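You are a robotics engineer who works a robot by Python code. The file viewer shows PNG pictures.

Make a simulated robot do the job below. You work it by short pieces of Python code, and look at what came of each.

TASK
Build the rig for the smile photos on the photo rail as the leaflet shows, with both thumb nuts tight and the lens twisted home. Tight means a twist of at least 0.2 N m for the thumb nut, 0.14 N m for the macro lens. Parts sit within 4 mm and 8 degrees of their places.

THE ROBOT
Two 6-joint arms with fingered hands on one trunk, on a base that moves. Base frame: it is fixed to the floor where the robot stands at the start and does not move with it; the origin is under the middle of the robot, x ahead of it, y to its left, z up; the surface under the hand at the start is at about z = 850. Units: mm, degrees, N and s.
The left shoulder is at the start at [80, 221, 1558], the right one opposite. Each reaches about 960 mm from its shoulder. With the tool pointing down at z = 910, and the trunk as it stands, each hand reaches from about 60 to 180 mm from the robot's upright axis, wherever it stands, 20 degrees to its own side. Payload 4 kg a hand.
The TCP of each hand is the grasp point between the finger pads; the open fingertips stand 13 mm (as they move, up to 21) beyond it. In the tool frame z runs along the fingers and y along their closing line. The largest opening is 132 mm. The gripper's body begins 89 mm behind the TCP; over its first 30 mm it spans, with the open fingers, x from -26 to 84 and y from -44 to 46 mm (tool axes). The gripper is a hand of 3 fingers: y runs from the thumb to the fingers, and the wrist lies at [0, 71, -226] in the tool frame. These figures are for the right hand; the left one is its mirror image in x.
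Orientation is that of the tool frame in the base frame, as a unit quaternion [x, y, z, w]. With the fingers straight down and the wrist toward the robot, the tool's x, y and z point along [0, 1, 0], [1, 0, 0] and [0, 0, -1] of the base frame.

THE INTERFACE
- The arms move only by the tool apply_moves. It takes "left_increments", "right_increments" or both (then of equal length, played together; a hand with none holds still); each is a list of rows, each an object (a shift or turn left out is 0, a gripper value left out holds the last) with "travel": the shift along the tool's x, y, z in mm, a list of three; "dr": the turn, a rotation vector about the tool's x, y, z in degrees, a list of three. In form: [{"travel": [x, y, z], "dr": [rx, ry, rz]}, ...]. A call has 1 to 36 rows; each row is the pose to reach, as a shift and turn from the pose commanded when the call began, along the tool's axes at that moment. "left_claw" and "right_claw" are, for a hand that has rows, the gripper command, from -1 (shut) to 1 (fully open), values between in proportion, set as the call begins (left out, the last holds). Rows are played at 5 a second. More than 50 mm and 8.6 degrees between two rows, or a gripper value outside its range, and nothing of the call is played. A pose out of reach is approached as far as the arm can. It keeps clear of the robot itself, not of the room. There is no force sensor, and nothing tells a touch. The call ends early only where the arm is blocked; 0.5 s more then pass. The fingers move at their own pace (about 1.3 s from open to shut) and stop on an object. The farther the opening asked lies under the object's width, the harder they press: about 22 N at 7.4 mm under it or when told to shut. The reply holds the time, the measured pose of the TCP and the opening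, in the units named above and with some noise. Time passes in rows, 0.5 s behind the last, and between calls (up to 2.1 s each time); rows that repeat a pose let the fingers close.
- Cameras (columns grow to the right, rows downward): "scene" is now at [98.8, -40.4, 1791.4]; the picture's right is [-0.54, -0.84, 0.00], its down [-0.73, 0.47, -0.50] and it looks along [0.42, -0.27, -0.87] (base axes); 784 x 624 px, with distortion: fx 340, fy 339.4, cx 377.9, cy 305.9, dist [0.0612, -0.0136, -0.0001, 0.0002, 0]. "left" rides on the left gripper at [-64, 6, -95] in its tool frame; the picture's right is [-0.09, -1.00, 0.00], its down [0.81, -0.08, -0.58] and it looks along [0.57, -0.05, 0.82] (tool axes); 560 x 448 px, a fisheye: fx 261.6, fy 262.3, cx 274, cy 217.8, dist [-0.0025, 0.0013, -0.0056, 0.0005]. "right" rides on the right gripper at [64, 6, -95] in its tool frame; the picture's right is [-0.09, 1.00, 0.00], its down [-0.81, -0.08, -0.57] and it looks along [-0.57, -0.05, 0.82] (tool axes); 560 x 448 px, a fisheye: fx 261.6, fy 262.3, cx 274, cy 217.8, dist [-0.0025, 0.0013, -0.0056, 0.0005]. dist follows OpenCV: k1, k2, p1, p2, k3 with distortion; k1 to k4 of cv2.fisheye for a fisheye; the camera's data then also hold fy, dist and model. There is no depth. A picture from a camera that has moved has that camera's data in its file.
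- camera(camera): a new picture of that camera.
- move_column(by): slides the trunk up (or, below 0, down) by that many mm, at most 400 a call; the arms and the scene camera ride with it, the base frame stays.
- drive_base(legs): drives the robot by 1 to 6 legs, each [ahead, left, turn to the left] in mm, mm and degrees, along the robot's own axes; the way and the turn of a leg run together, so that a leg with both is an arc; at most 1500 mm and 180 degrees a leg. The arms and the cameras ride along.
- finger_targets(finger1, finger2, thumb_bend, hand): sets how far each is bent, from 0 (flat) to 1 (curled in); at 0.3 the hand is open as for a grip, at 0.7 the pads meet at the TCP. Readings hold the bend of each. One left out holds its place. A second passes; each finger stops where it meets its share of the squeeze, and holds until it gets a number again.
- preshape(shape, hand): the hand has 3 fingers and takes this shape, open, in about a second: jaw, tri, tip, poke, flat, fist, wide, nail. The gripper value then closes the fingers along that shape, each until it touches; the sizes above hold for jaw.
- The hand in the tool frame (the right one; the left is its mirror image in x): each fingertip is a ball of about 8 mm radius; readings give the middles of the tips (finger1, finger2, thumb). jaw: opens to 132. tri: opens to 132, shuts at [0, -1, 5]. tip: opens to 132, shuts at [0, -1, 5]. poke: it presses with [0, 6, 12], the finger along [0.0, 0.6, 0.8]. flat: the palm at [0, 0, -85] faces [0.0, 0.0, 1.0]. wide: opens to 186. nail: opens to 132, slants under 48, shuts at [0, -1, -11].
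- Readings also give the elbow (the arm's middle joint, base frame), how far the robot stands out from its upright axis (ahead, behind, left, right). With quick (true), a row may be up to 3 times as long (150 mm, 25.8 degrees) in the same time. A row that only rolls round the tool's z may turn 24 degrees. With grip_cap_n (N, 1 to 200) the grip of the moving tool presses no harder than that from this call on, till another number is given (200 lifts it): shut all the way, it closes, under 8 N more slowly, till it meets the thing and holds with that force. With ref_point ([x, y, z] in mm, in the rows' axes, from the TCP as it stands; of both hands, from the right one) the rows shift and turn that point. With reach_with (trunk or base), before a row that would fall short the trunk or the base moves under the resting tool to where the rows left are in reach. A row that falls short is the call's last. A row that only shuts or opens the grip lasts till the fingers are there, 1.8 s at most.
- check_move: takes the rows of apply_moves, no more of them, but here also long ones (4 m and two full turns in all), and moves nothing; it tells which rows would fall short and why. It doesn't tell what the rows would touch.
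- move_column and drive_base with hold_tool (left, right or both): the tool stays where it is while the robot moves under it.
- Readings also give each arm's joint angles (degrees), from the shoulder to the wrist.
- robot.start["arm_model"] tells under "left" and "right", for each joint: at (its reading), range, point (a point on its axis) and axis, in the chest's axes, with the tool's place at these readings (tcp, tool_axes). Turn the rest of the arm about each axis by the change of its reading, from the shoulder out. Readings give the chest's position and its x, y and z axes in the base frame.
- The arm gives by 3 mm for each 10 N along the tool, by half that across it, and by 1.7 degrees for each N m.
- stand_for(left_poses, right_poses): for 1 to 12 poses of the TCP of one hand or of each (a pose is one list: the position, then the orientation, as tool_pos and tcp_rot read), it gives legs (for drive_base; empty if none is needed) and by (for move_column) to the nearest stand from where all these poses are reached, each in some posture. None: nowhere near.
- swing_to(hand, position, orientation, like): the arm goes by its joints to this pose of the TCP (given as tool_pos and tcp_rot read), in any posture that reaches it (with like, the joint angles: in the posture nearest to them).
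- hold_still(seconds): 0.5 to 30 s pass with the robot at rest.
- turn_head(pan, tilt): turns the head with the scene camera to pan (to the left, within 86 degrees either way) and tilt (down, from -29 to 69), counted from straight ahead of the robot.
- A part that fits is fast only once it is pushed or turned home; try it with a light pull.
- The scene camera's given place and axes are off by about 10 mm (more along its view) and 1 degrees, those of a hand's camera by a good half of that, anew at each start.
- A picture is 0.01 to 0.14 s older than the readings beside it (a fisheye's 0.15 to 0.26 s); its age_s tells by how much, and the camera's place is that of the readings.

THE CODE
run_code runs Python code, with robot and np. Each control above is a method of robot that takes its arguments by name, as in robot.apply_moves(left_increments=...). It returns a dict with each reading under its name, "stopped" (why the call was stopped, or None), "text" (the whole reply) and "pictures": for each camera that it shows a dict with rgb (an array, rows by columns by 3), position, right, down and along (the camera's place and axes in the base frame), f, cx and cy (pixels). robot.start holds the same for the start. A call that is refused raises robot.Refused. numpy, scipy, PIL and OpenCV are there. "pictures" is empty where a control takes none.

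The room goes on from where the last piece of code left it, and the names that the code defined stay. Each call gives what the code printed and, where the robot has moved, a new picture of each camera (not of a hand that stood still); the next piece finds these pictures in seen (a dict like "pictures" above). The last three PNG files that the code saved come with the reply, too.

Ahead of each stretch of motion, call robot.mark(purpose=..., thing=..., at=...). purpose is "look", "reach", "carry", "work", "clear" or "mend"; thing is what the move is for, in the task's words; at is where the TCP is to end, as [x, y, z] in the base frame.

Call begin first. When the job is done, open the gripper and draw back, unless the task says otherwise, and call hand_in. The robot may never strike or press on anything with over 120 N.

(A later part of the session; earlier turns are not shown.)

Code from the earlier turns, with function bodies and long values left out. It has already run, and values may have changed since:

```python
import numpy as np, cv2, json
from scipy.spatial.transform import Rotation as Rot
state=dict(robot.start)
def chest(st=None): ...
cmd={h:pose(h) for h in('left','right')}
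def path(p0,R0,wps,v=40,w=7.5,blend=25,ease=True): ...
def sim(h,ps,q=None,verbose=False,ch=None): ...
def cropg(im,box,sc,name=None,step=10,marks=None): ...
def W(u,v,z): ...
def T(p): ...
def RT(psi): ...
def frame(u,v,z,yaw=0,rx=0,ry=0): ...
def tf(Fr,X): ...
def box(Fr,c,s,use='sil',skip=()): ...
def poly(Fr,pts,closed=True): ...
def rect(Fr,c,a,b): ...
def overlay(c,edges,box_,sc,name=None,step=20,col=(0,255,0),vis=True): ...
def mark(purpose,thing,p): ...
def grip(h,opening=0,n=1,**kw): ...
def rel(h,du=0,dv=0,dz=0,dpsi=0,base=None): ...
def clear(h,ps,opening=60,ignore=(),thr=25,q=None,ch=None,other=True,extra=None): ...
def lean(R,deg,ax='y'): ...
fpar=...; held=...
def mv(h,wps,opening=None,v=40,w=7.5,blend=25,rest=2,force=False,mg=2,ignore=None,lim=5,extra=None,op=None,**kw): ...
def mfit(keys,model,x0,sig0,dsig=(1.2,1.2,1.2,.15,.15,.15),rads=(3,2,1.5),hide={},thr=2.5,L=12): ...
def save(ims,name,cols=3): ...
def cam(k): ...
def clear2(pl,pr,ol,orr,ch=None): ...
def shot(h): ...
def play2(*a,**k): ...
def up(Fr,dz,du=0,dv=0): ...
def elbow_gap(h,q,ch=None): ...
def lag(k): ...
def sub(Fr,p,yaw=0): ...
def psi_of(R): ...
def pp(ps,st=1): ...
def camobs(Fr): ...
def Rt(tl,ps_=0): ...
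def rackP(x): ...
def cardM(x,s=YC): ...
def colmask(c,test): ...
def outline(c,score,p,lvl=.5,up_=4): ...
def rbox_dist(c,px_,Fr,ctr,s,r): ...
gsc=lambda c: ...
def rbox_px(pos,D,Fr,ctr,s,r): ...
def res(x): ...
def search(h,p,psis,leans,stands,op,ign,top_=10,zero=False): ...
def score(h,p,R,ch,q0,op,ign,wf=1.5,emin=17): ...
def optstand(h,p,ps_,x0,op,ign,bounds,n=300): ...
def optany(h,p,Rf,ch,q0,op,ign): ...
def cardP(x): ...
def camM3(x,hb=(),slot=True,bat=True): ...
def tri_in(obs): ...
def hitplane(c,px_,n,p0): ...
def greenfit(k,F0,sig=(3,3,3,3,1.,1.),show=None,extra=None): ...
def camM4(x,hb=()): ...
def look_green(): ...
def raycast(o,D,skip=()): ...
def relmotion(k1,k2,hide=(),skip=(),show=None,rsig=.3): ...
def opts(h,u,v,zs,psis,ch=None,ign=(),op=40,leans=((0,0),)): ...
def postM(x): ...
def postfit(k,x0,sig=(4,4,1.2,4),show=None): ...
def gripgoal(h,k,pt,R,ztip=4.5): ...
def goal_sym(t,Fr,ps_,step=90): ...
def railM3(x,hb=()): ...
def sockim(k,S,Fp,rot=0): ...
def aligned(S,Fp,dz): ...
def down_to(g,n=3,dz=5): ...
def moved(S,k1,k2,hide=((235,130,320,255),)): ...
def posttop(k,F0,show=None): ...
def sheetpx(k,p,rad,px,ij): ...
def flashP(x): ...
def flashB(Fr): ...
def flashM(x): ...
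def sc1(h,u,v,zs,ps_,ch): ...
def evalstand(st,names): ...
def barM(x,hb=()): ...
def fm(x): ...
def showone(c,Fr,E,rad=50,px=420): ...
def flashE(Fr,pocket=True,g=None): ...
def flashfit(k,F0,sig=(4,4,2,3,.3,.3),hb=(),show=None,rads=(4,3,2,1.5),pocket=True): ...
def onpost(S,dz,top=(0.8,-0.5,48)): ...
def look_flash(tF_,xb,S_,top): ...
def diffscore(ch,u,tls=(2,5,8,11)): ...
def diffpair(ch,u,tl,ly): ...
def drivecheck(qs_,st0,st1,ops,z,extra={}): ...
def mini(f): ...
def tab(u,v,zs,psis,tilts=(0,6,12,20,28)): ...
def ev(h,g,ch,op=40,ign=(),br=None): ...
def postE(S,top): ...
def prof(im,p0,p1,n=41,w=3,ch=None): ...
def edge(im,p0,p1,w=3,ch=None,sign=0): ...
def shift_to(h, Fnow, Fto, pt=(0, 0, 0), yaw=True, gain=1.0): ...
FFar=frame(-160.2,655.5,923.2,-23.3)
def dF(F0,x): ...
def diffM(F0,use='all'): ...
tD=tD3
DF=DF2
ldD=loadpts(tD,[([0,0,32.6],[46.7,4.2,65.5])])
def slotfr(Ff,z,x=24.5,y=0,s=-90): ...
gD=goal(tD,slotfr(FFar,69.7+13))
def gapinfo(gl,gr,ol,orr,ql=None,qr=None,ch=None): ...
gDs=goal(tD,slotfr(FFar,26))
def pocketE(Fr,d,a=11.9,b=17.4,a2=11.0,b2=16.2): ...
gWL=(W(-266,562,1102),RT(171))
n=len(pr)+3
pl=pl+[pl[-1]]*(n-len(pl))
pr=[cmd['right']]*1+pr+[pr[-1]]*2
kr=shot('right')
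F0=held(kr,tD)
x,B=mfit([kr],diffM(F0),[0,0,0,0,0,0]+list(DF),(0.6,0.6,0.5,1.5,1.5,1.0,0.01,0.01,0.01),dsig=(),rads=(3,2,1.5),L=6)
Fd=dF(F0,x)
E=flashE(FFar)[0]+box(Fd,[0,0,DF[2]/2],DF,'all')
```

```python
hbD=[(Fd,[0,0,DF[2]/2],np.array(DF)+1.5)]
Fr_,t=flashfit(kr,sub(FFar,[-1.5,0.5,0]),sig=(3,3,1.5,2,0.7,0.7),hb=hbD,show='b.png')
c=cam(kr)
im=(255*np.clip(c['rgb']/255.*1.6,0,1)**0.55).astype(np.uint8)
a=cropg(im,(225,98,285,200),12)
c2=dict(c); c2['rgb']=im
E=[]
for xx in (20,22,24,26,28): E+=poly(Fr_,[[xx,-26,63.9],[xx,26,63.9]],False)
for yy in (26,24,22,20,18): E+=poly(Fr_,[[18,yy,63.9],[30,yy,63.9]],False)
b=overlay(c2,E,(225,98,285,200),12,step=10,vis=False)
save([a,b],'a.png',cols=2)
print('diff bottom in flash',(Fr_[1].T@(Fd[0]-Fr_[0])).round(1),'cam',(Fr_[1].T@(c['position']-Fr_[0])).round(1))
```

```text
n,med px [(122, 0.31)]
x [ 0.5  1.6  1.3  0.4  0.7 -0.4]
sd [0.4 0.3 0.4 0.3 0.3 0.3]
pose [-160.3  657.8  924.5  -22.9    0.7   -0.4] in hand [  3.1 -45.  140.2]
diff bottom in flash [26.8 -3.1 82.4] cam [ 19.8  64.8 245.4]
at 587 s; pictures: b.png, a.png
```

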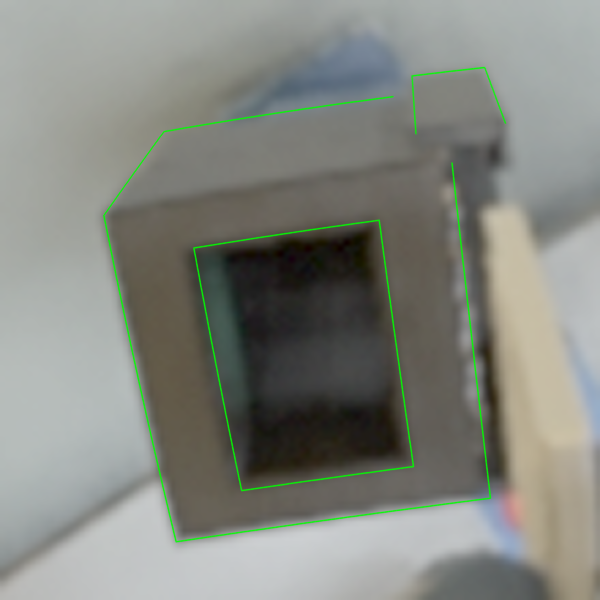

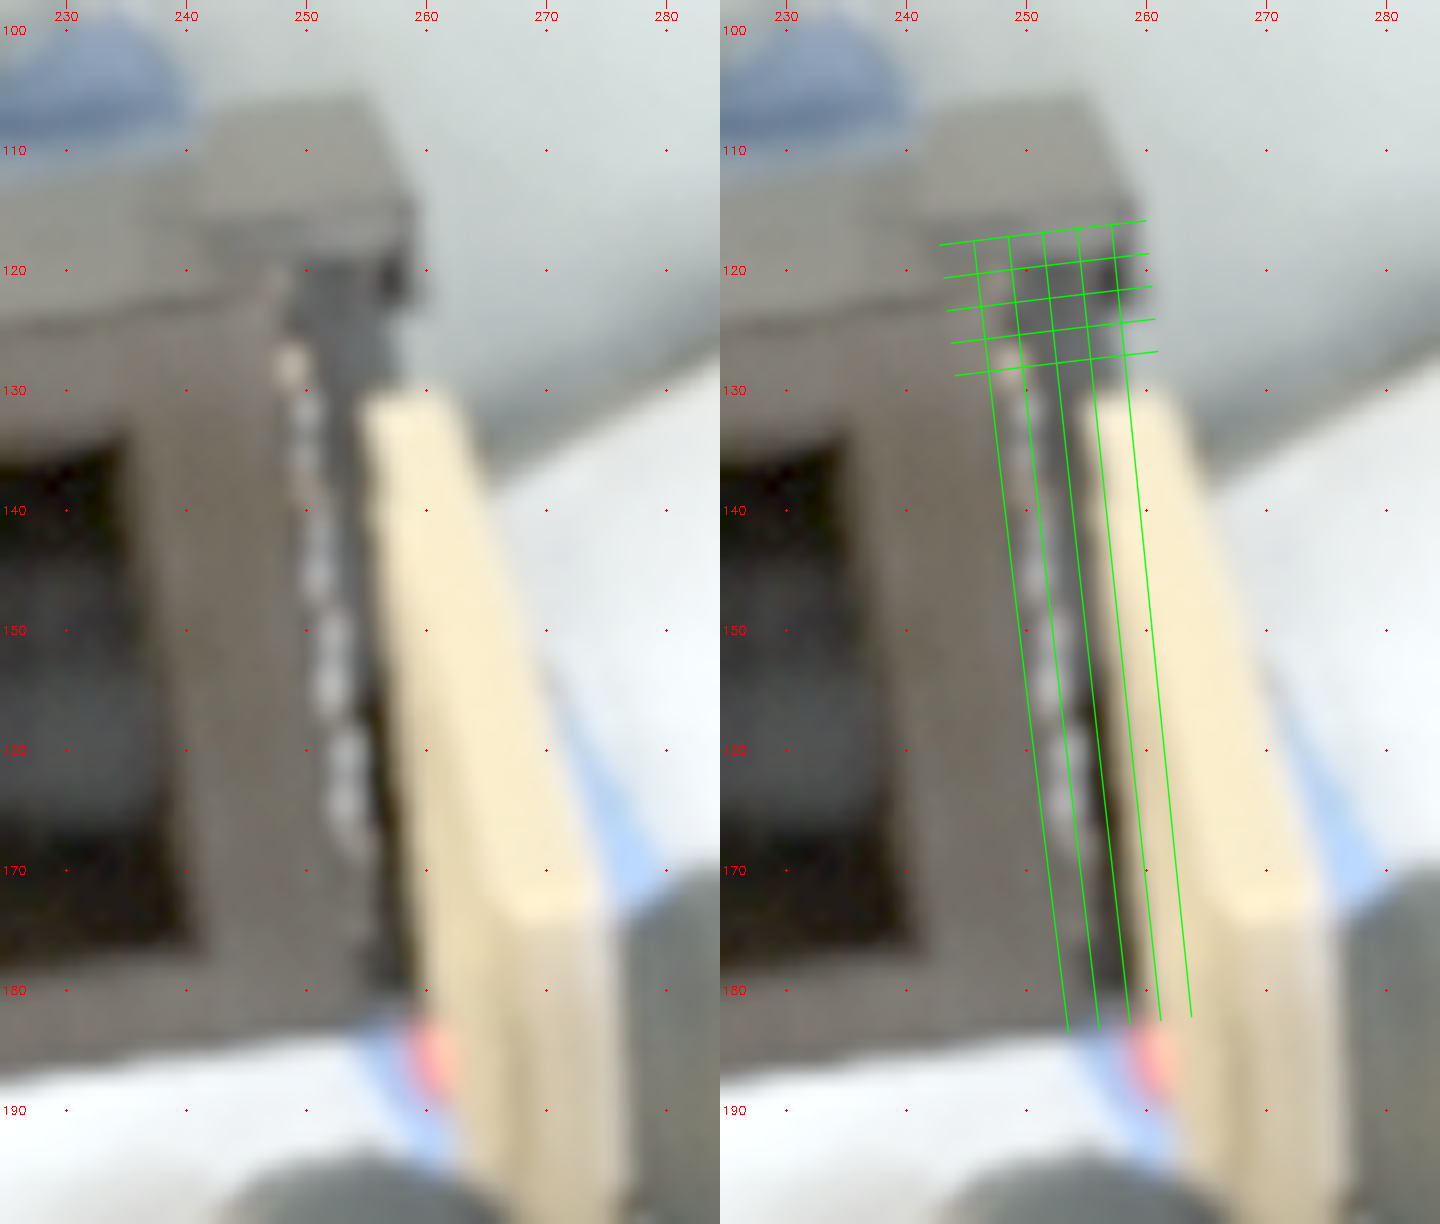

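```python
Fr0=frame(*fpar(Fr_)[:4])
g=shift_to('right',Fd,slotfr(Fr0,72.5,x=25.2),gain=0.8); print(T(g[0]-cmd['right'][0]),psi_of(g[1]))
mark('carry','diffuser into the far flash head',g[0]+W(0,0,-48))
mv('right',[g],v=6,rest=2)
def look_diff(tD_,Ff0,h='right',show='a.png',sig=(2,2,1.0,1.5,0.5,0.5),box_=(225,98,285,200),sc=10):
    k=shot(h); F0=held(k,tD_)
    x,B=mfit([k],diffM(F0),[0,0,0,0,0,0]+list(DF),(0.4,0.6,0.3,1.0,1.0,0.5,0.01,0.01,0.01),dsig=(),rads=(2,1.5),L=6)
    Fd=dF(F0,x); hb=[(Fd,[0,0,DF[2]/2],np.array(DF)+1.5)]
    Ff,t=flashfit(k,Ff0,sig=sig,hb=hb)
    print('diff bottom in flash',(Ff[1].T@(Fd[0]-Ff[0])).round(1),'top',(Ff[1].T@(tf(Fd,np.array([0,0,65.]))-Ff[0])).round(1),'yaw',round(fpar(Fd)[3]-fpar(Ff)[3],1))
    c=dict(cam(k)); c['rgb']=(255*np.clip(c['rgb']/255.*1.5,0,1)**0.6).astype(np.uint8)
    save([cropg(c['rgb'],box_,sc),overlay(c,flashE(Ff)[0]+box(Fd,[0,0,DF[2]/2],DF,'all'),box_,sc,step=10)],show,cols=2)
    return k,Fd,Ff
kr,Fd,Fr_=look_diff(tD,Fr_,box_=(225,98,295,210))
kl=shot('left')
c=dict(cam(kl)); c['rgb']=(255*np.clip(c['rgb']/255.*1.3,0,1)**0.6).astype(np.uint8)
save([cropg(c['rgb'],(320,175,410,310),8),overlay(c,flashE(Fr_)[0]+box(Fd,[0,0,DF[2]/2],DF,'all'),(320,175,410,310),8,step=10)],'b.png',cols=2)
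```

```text
[  0.4   3.3 -10. ] -110.1
right t 588.6 T [-136.3  646.8 1057.7] d [ 0.7 -2.4 -0.5] w 1.0 mg 5.6
R234
n,med px [(66, 0.2)]
x [-0.2  0.1  0.1  0.2  0.2  0.2 46.3  3.9 65.3]
sd [0.3 0.1 0.3 0.1 0.1 0.4 0.  0.  0. ]
n,med px [(130, 0.25)]
x [ 0.3 -0.8 -1.3  0.3  0.2 -0.5]
sd [0.3 0.2 0.3 0.2 0.2 0.3]
pose [-160.3  657.   923.2  -22.6    0.8   -0.9] in hand [ -0.5 -43.6 130. ]
diff bottom in flash [27.2  0.6 72. ] top [ 27.9   1.5 137. ] yaw -89.6
L235
at 589 s; pictures: scene, right, a.png, b.png
```

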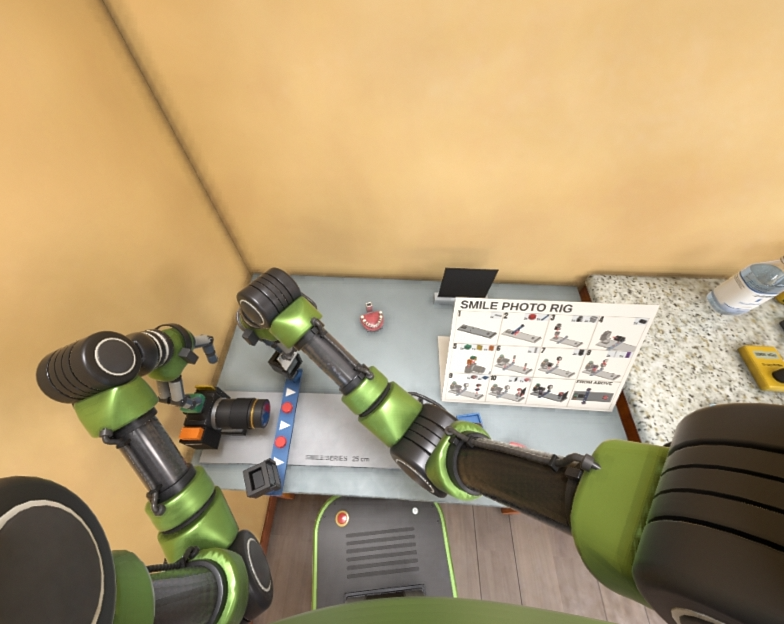

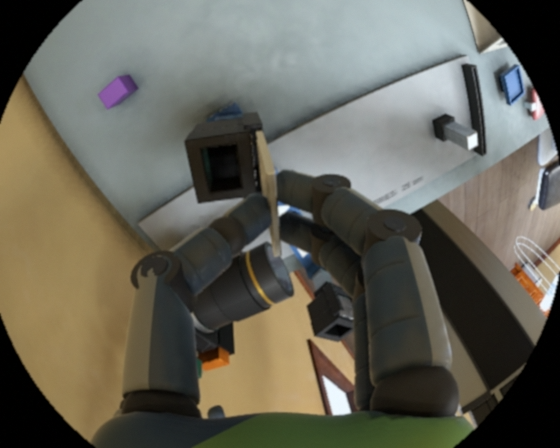

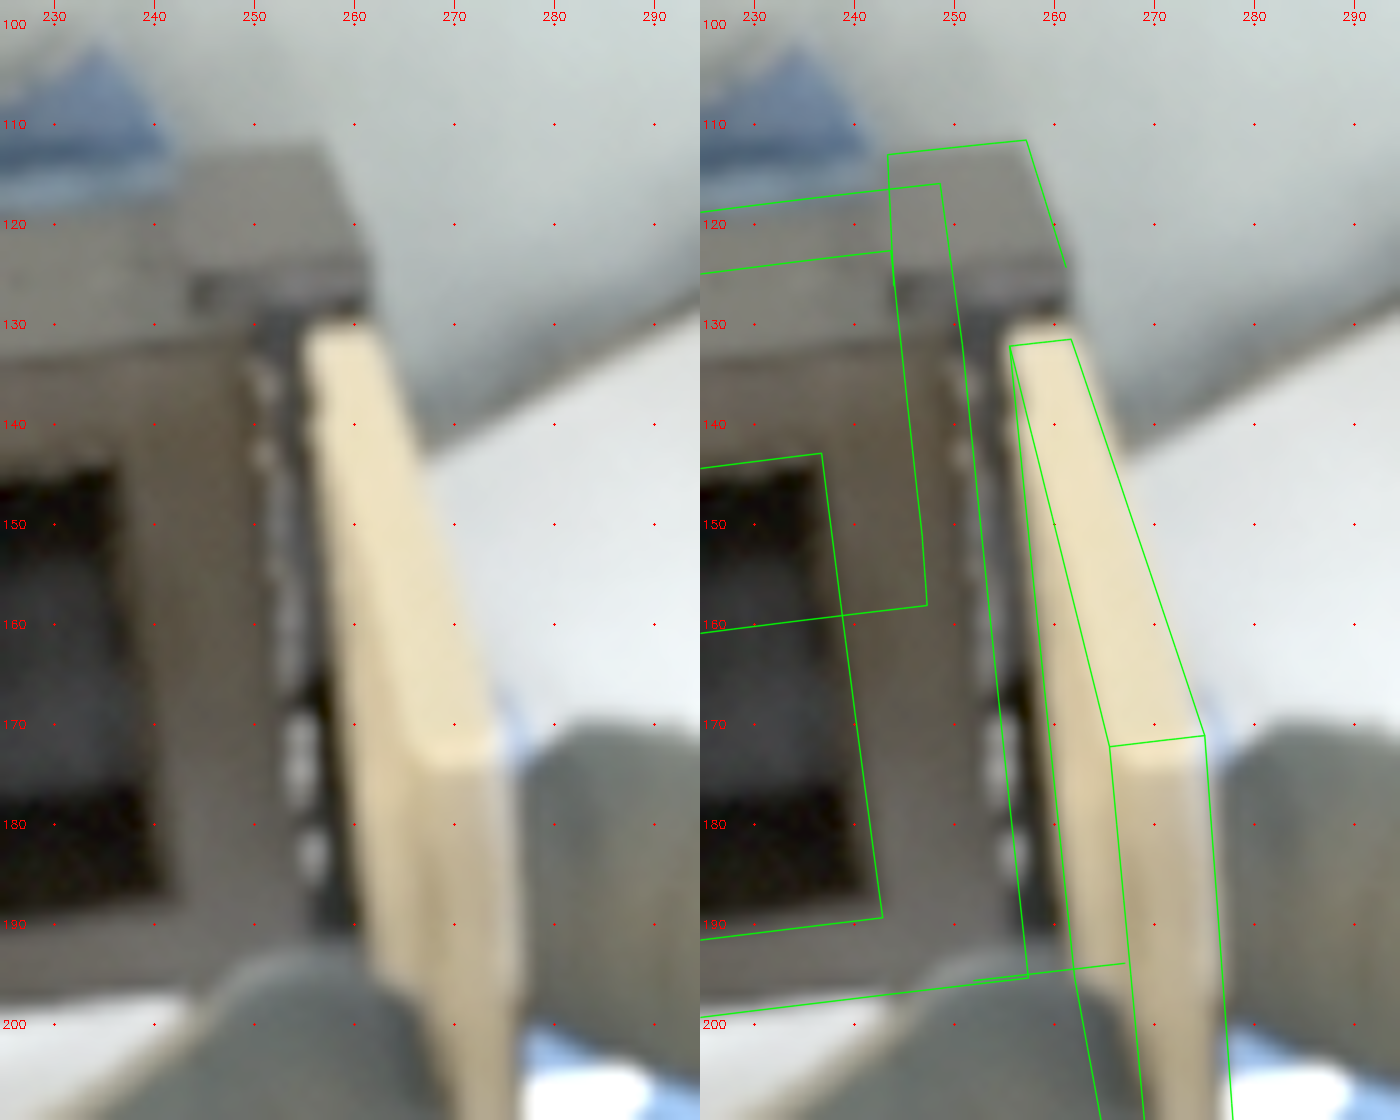

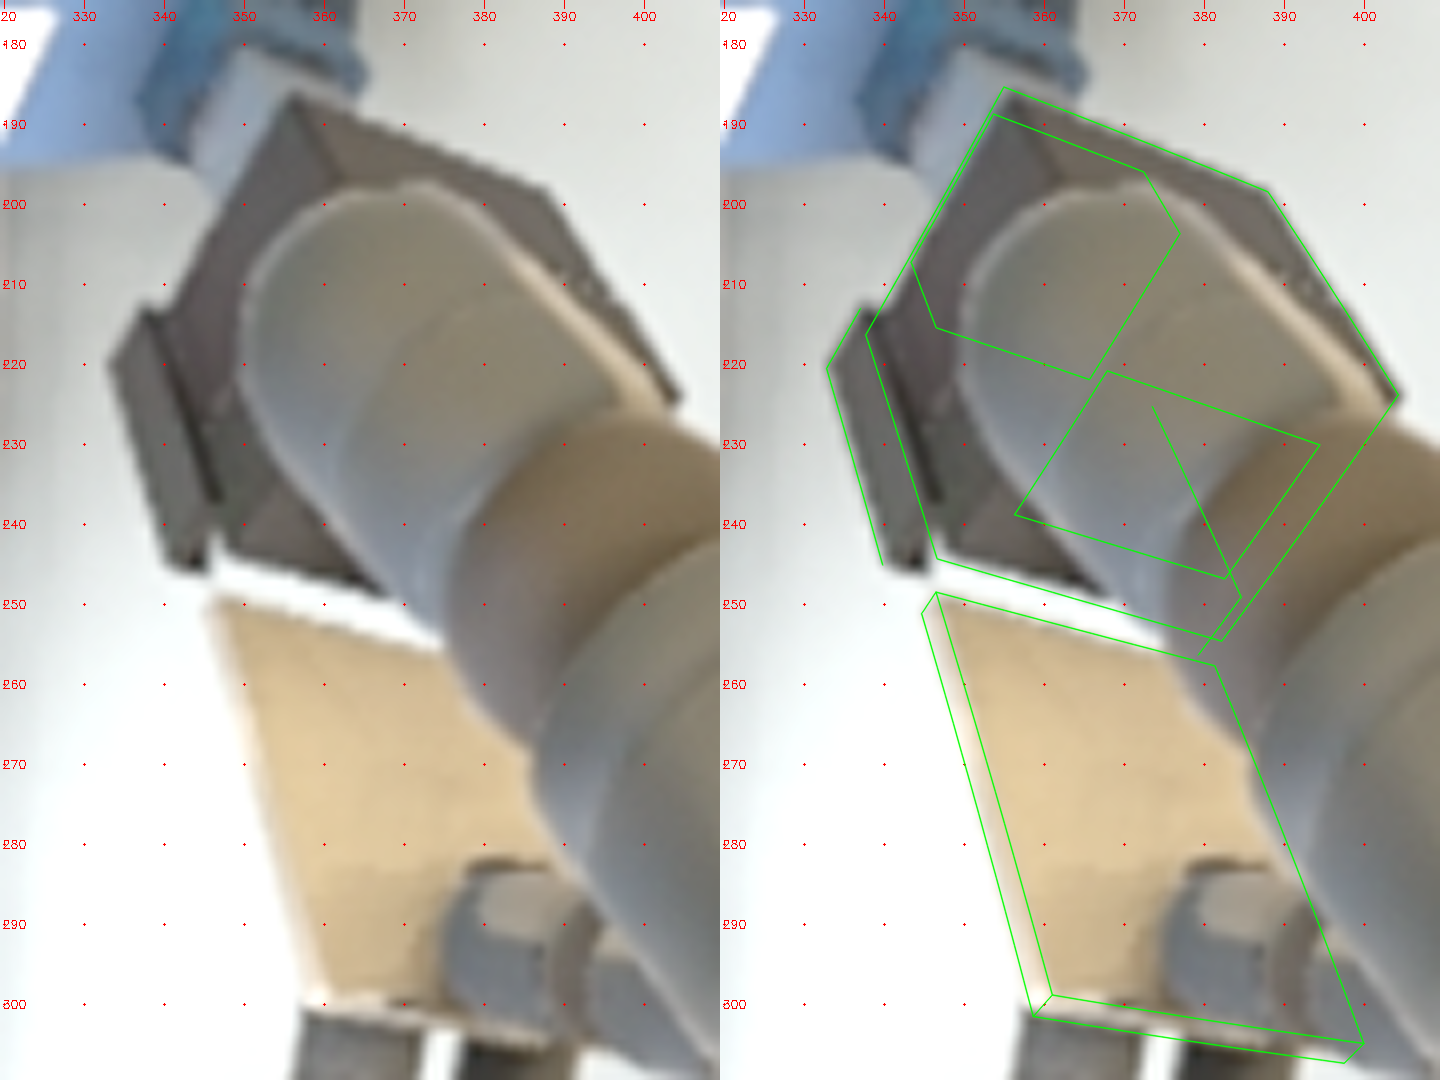

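```python
def nudge(h,Fr,d,dz=0,dpsi=0):
    v=frame(0,0,0,fpar(Fr)[3])[1]@np.array([d[0],d[1],0.]); p,R=cmd[h]
    return (p+v+W(0,0,dz),Rot.from_euler('z',dpsi,degrees=True).as_matrix()@R)
g=nudge('right',Fr_,(-2.4,-0.8),-4.5,-0.3)
mv('right',[g],v=4,rest=2)
kr,Fd,Fr_=look_diff(tD,Fr_,box_=(225,98,295,210))
kl=shot('left')
c=dict(cam(kl)); c['rgb']=(255*np.clip(c['rgb']/255.*1.3,0,1)**0.6).astype(np.uint8)
save([cropg(c['rgb'],(325,205,385,275),12),overlay(c,flashE(Fr_)[0]+box(Fd,[0,0,DF[2]/2],DF,'all'),(325,205,385,275),12,step=10)],'b.png',cols=2)
```

```text
right t 589.7 T [-139.5  647.2 1053. ] d [ 0.  -2.1 -0.7] w 1.0 mg 6.5
R236
n,med px [(70, 0.25)]
x [-0.2  0.1  0.1  0.1  0.3  0.2 46.3  4.  65.3]
sd [0.3 0.1 0.3 0.2 0.1 0.4 0.  0.  0. ]
n,med px [(104, 0.15)]
x [-0.1  0.1 -0.2 -0.1 -0.5  0. ]
sd [0.3 0.2 0.3 0.2 0.2 0.3]
pose [-160.4  657.1  923.   -22.7    0.4   -0.9] in hand [  0.8 -39.7 126. ]
diff bottom in flash [23.9 -1.4 67.5] top [ 24.5  -1.1 132.5] yaw -89.8
L237
at 590 s; pictures: scene, right, a.png, b.png
```

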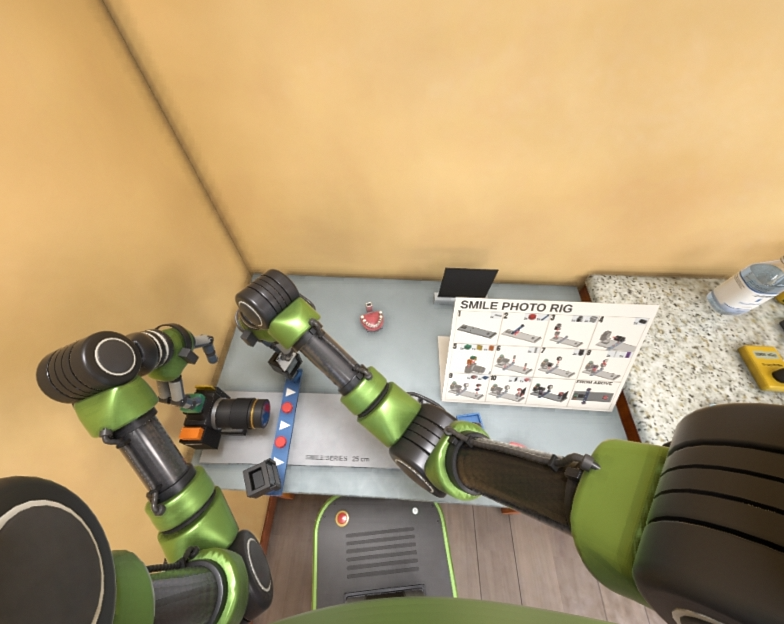

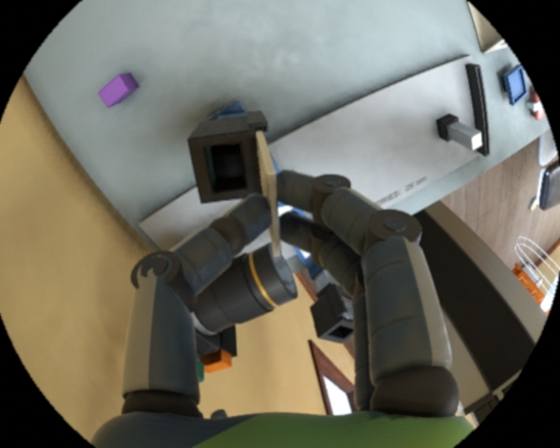

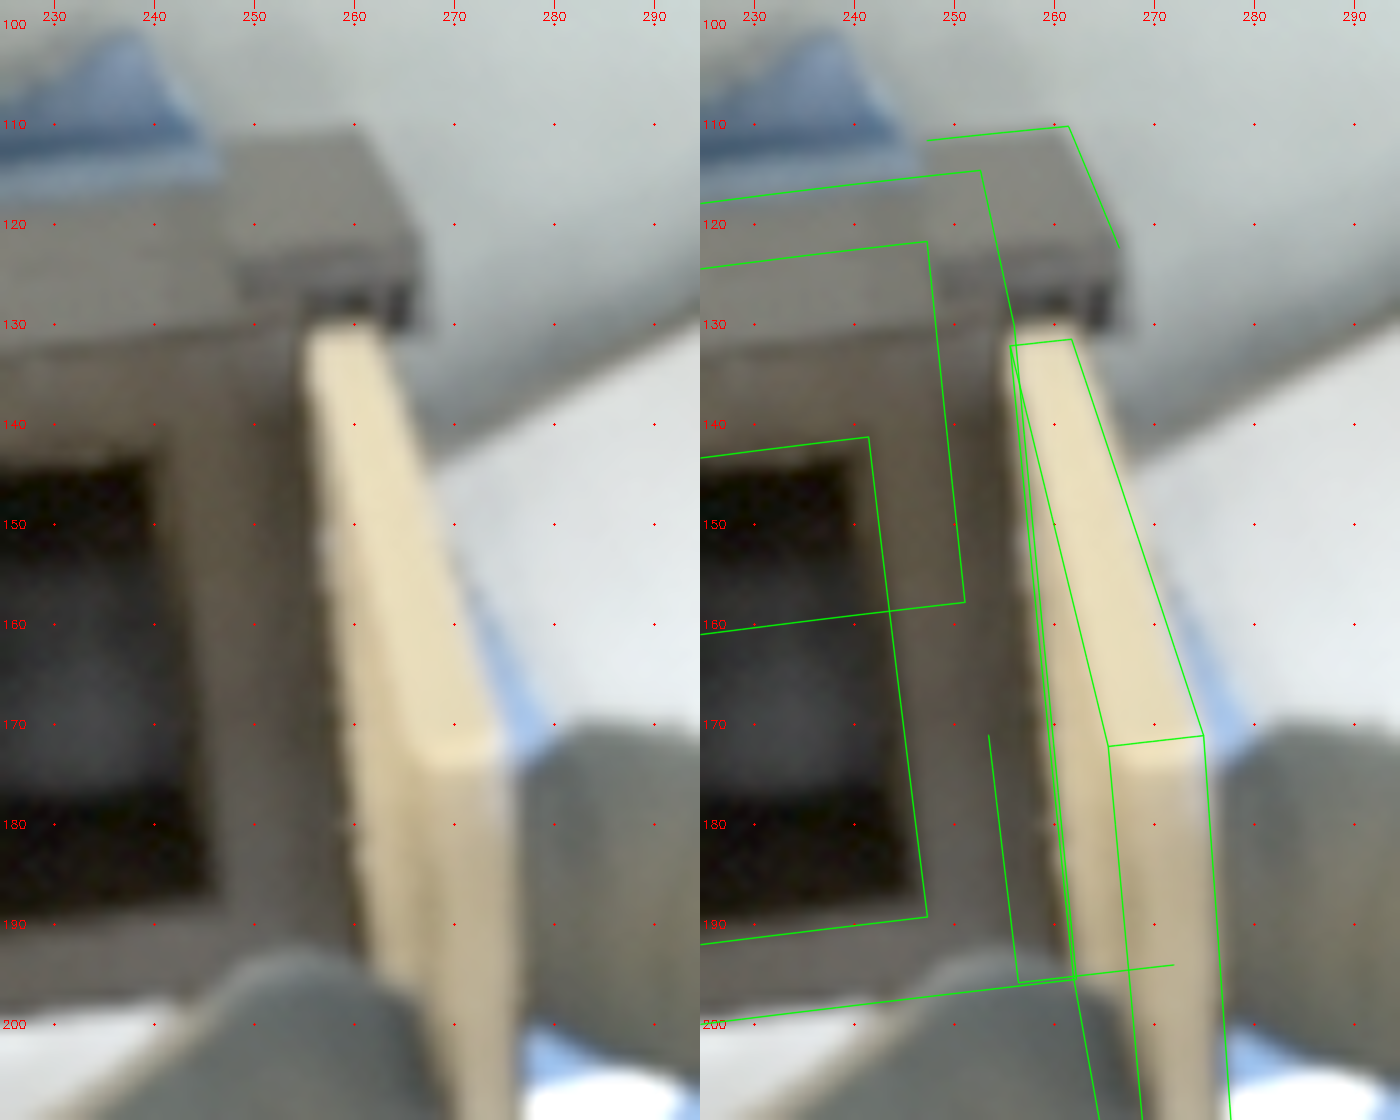

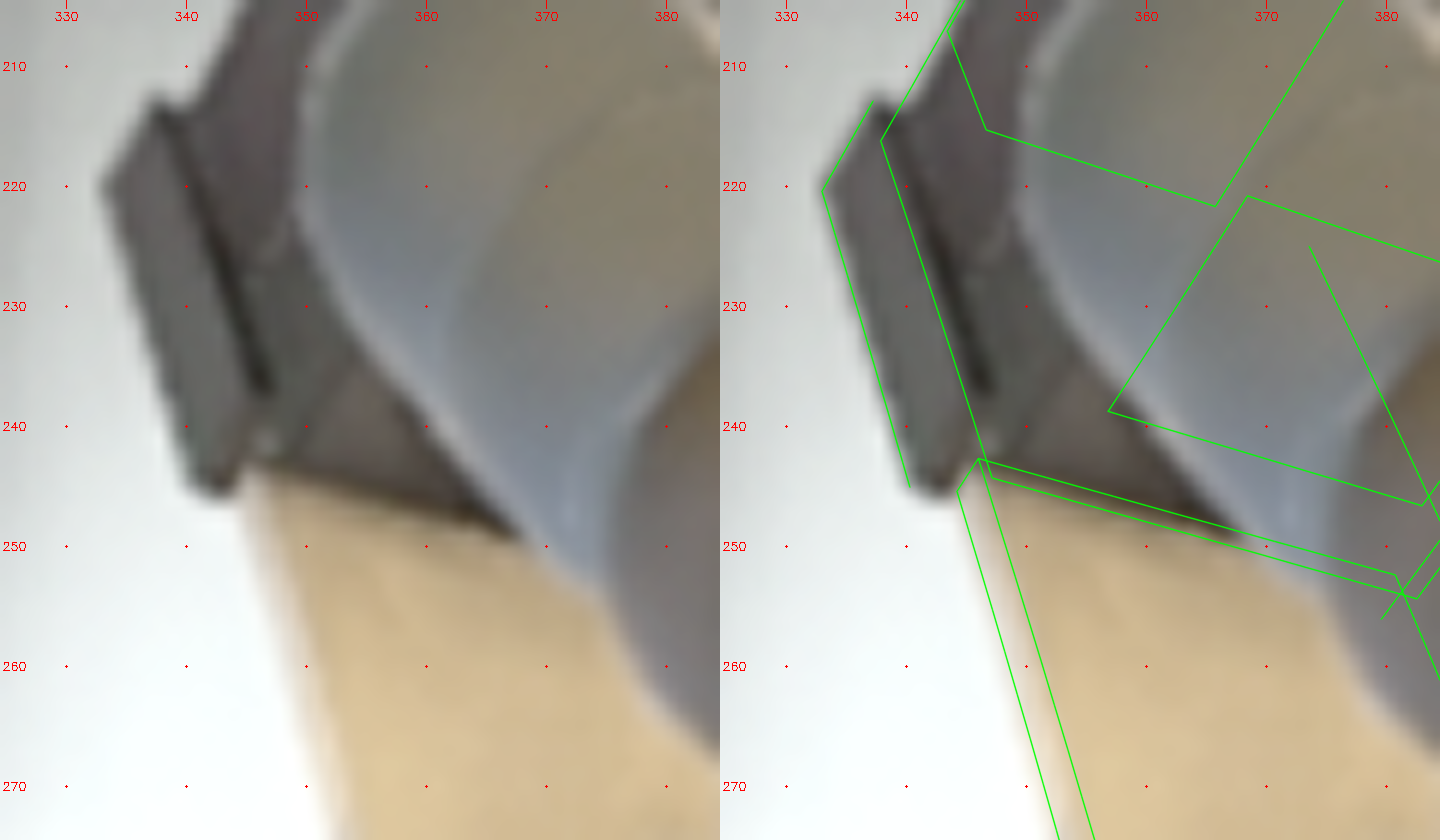

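```python
g1=nudge('right',Fr_,(0.3,0.9),-1.0); g2=(g1[0]+W(0,0,-9),g1[1])
mv('right',[g1+(1.2,),g2+(3.5,)],v=3.5,rest=2,blend=1)
kr,Fd,Fr_=look_diff(tD,Fr_,box_=(225,98,295,210))
kl=shot('left')
c=dict(cam(kl)); c['rgb']=(255*np.clip(c['rgb']/255.*1.3,0,1)**0.6).astype(np.uint8)
save([cropg(c['rgb'],(325,205,385,295),10),overlay(c,flashE(Fr_)[0]+box(Fd,[0,0,DF[2]/2],DF,'all'),(325,205,385,295),10,step=10)],'b.png',cols=2)
```

```text
right t 591.4 T [-139.   647.4 1042.7] d [-0.1 -2.6 -1. ] w 1.0 mg 6.5
R238
n,med px [(67, 0.28)]
x [ 0.1  0.7  0.   0.3  0.7 -0.  46.3  3.9 65.3]
sd [0.2 0.1 0.3 0.1 0.1 0.3 0.  0.  0. ]
n,med px [(105, 0.17)]
x [-0.1  0.3  0.6 -0.2  0.5 -0.2]
sd [0.3 0.2 0.3 0.2 0.3 0.3]
pose [-160.3  657.4  923.6  -22.9    0.9   -1.1] in hand [  0.5 -37.9 115.3]
diff bottom in flash [24.1 -0.9 56.5] top [ 24.4   0.3 121.5] yaw -89.5
L239
at 591 s; pictures: scene, right, a.png, b.png
```

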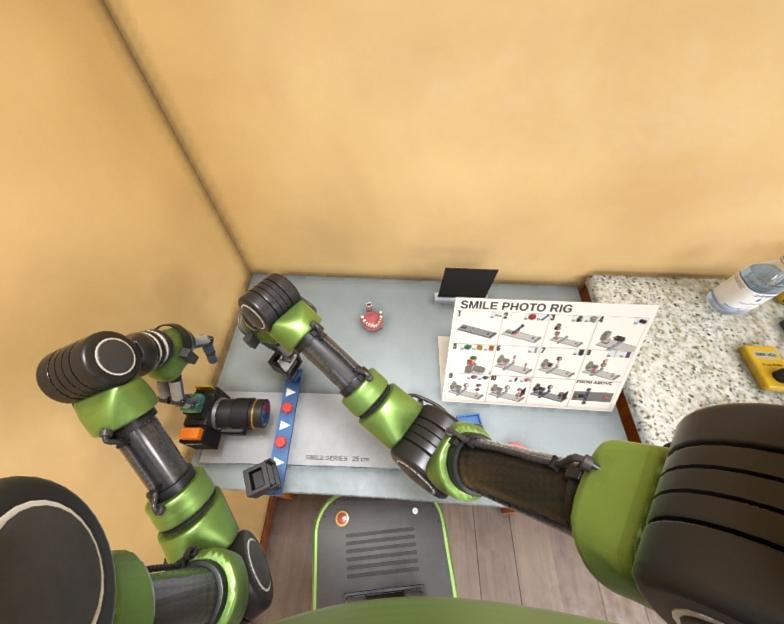

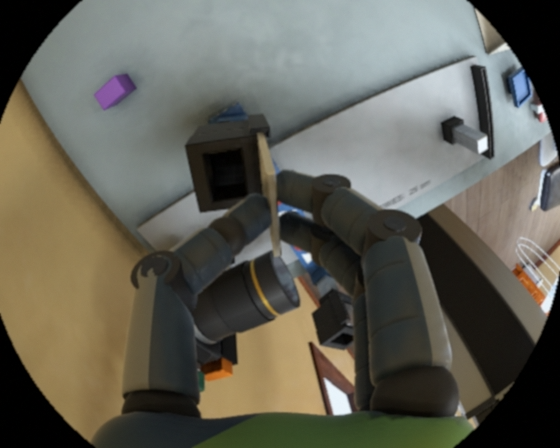

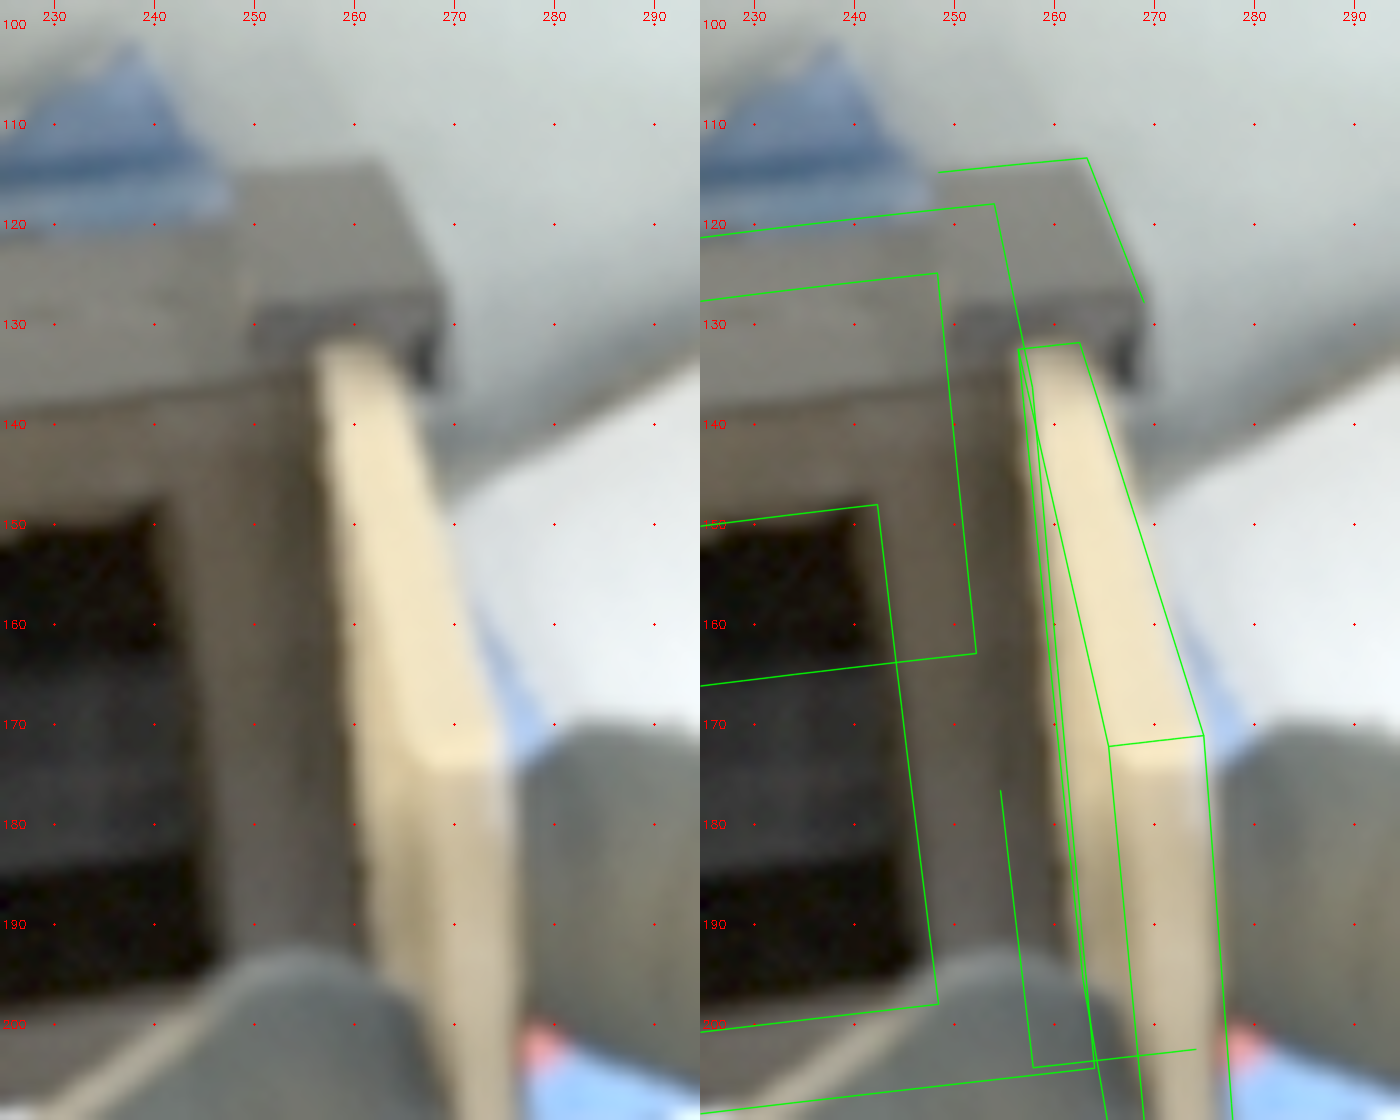

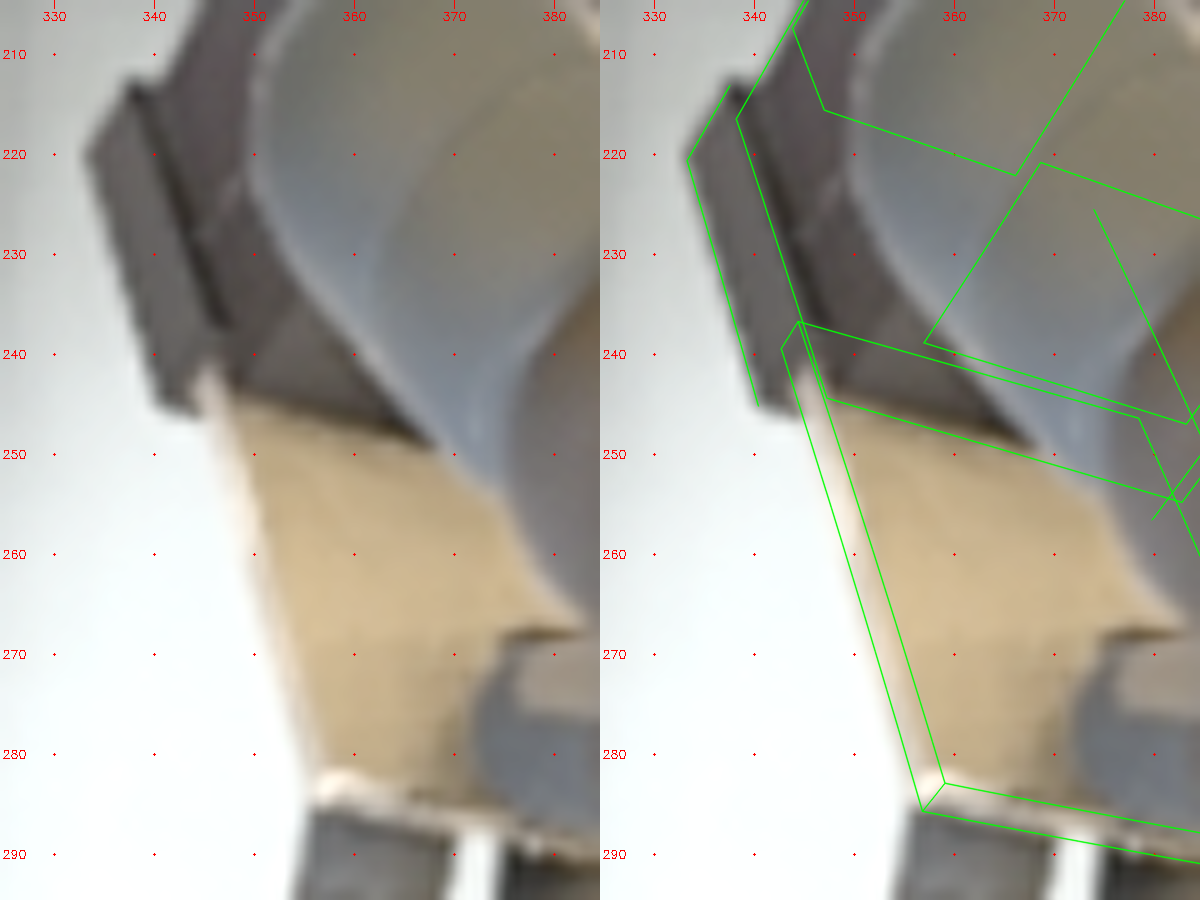

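```python
g=nudge('right',Fr_,(0.3,0.0),-32.5)
mv('right',[g],v=8,rest=2)
kr,Fd,Fr_=look_diff(tD,Fr_,box_=(205,108,305,270),sc=7)
```

```text
right t 593.1 T [-138.8  647.3 1011.1] d [-0.1 -2.6 -0.1] w 1.0 mg 6.8
R240
n,med px [(42, 0.4)]
x [-0.1  1.   0.1  0.6  1.1 -0.1 46.3  4.  65.3]
sd [0.3 0.2 0.3 0.2 0.2 0.4 0.  0.  0. ]
n,med px [(80, 0.21)]
x [ 0.3 -0.2  1.4 -0.1  0.1  0.2]
sd [0.3 0.2 0.4 0.3 0.2 0.3]
pose [-160.1  657.1  925.   -22.9    1.    -0.8] in hand [  0.6 -34.2  82.6]
diff bottom in flash [24.3 -0.7 23.7] top [24.   0.6 88.7] yaw -89.0
at 593 s; pictures: scene, right, a.png
```

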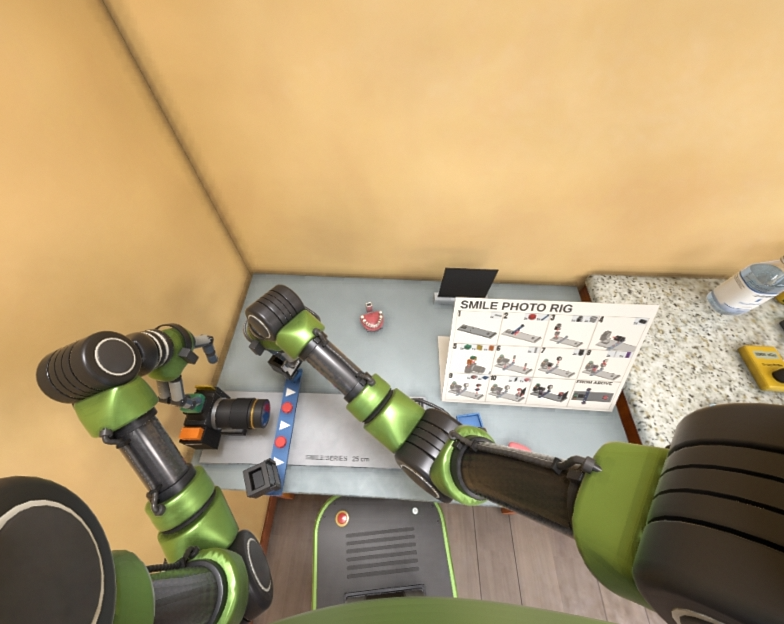

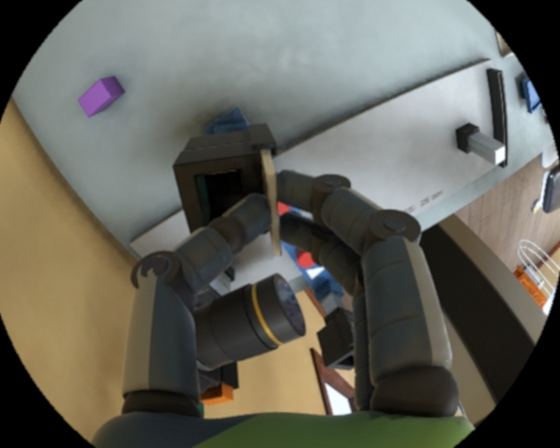

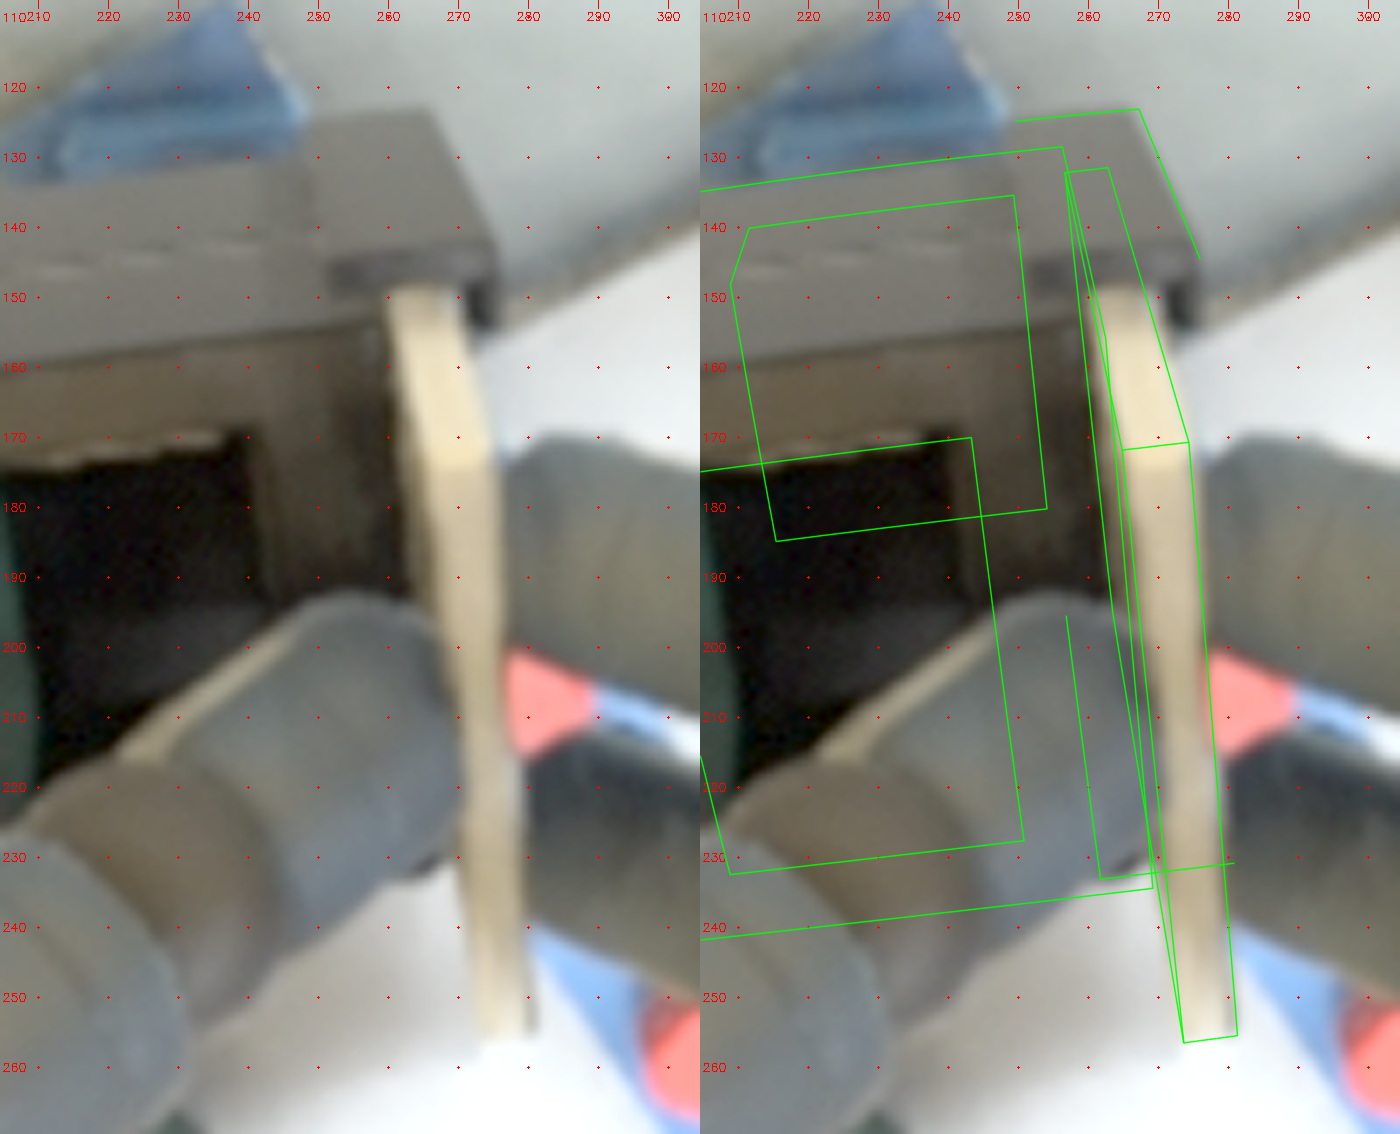

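```python
mark('clear','far diffuser',cmd['right'][0])
grip('right',20,n=2)
k=shot('right')
Fr2,t=flashfit(k,Fr_,sig=(2,2,1,1.5,1,1),hb=[(Fd,[0,0,DF[2]/2],np.array(DF)+2)])
def difftop(k,Ff,zs=(84,87,90),box_=(235,130,305,270)):
    ims=[]
    c=dict(cam(k)); c['rgb']=(255*np.clip(c['rgb']/255.*1.3,0,1)**0.7).astype(np.uint8)
    for z in zs: ims.append(overlay(c,rect(Ff,[24.3,0,z],3.6,46.3),box_,6,step=10))
    save(ims,'a.png',cols=len(zs))
difftop(k,Fr2)
kl=shot('left')
```

```text
right t 594.5 pos [ 657.7  -76.1 1011.3] d_cmd [-2.3  1.   0.1] rot_err [0.  0.2 0.1] w 20.5 stopped None q [-46.6  20.8   0.   88.3   7.4 -77.4 165.1]
   T [-138.8  647.4 1011.3] tips [[12.9, 18.2, 4.6], [-12.0, 17.6, 6.3], [-0.8, -19.1, 3.7]]
R241
n,med px [(89, 0.16)]
x [-0.  -0.5 -0.2  0.6 -1.1  0.1]
sd [0.3 0.2 0.3 0.3 0.2 0.3]
pose [-160.3  656.7  924.8  -22.4   -0.2   -0.8] in hand [  0.1 -34.3  83.1]
L242
at 595 s; pictures: scene, right, a.png
```

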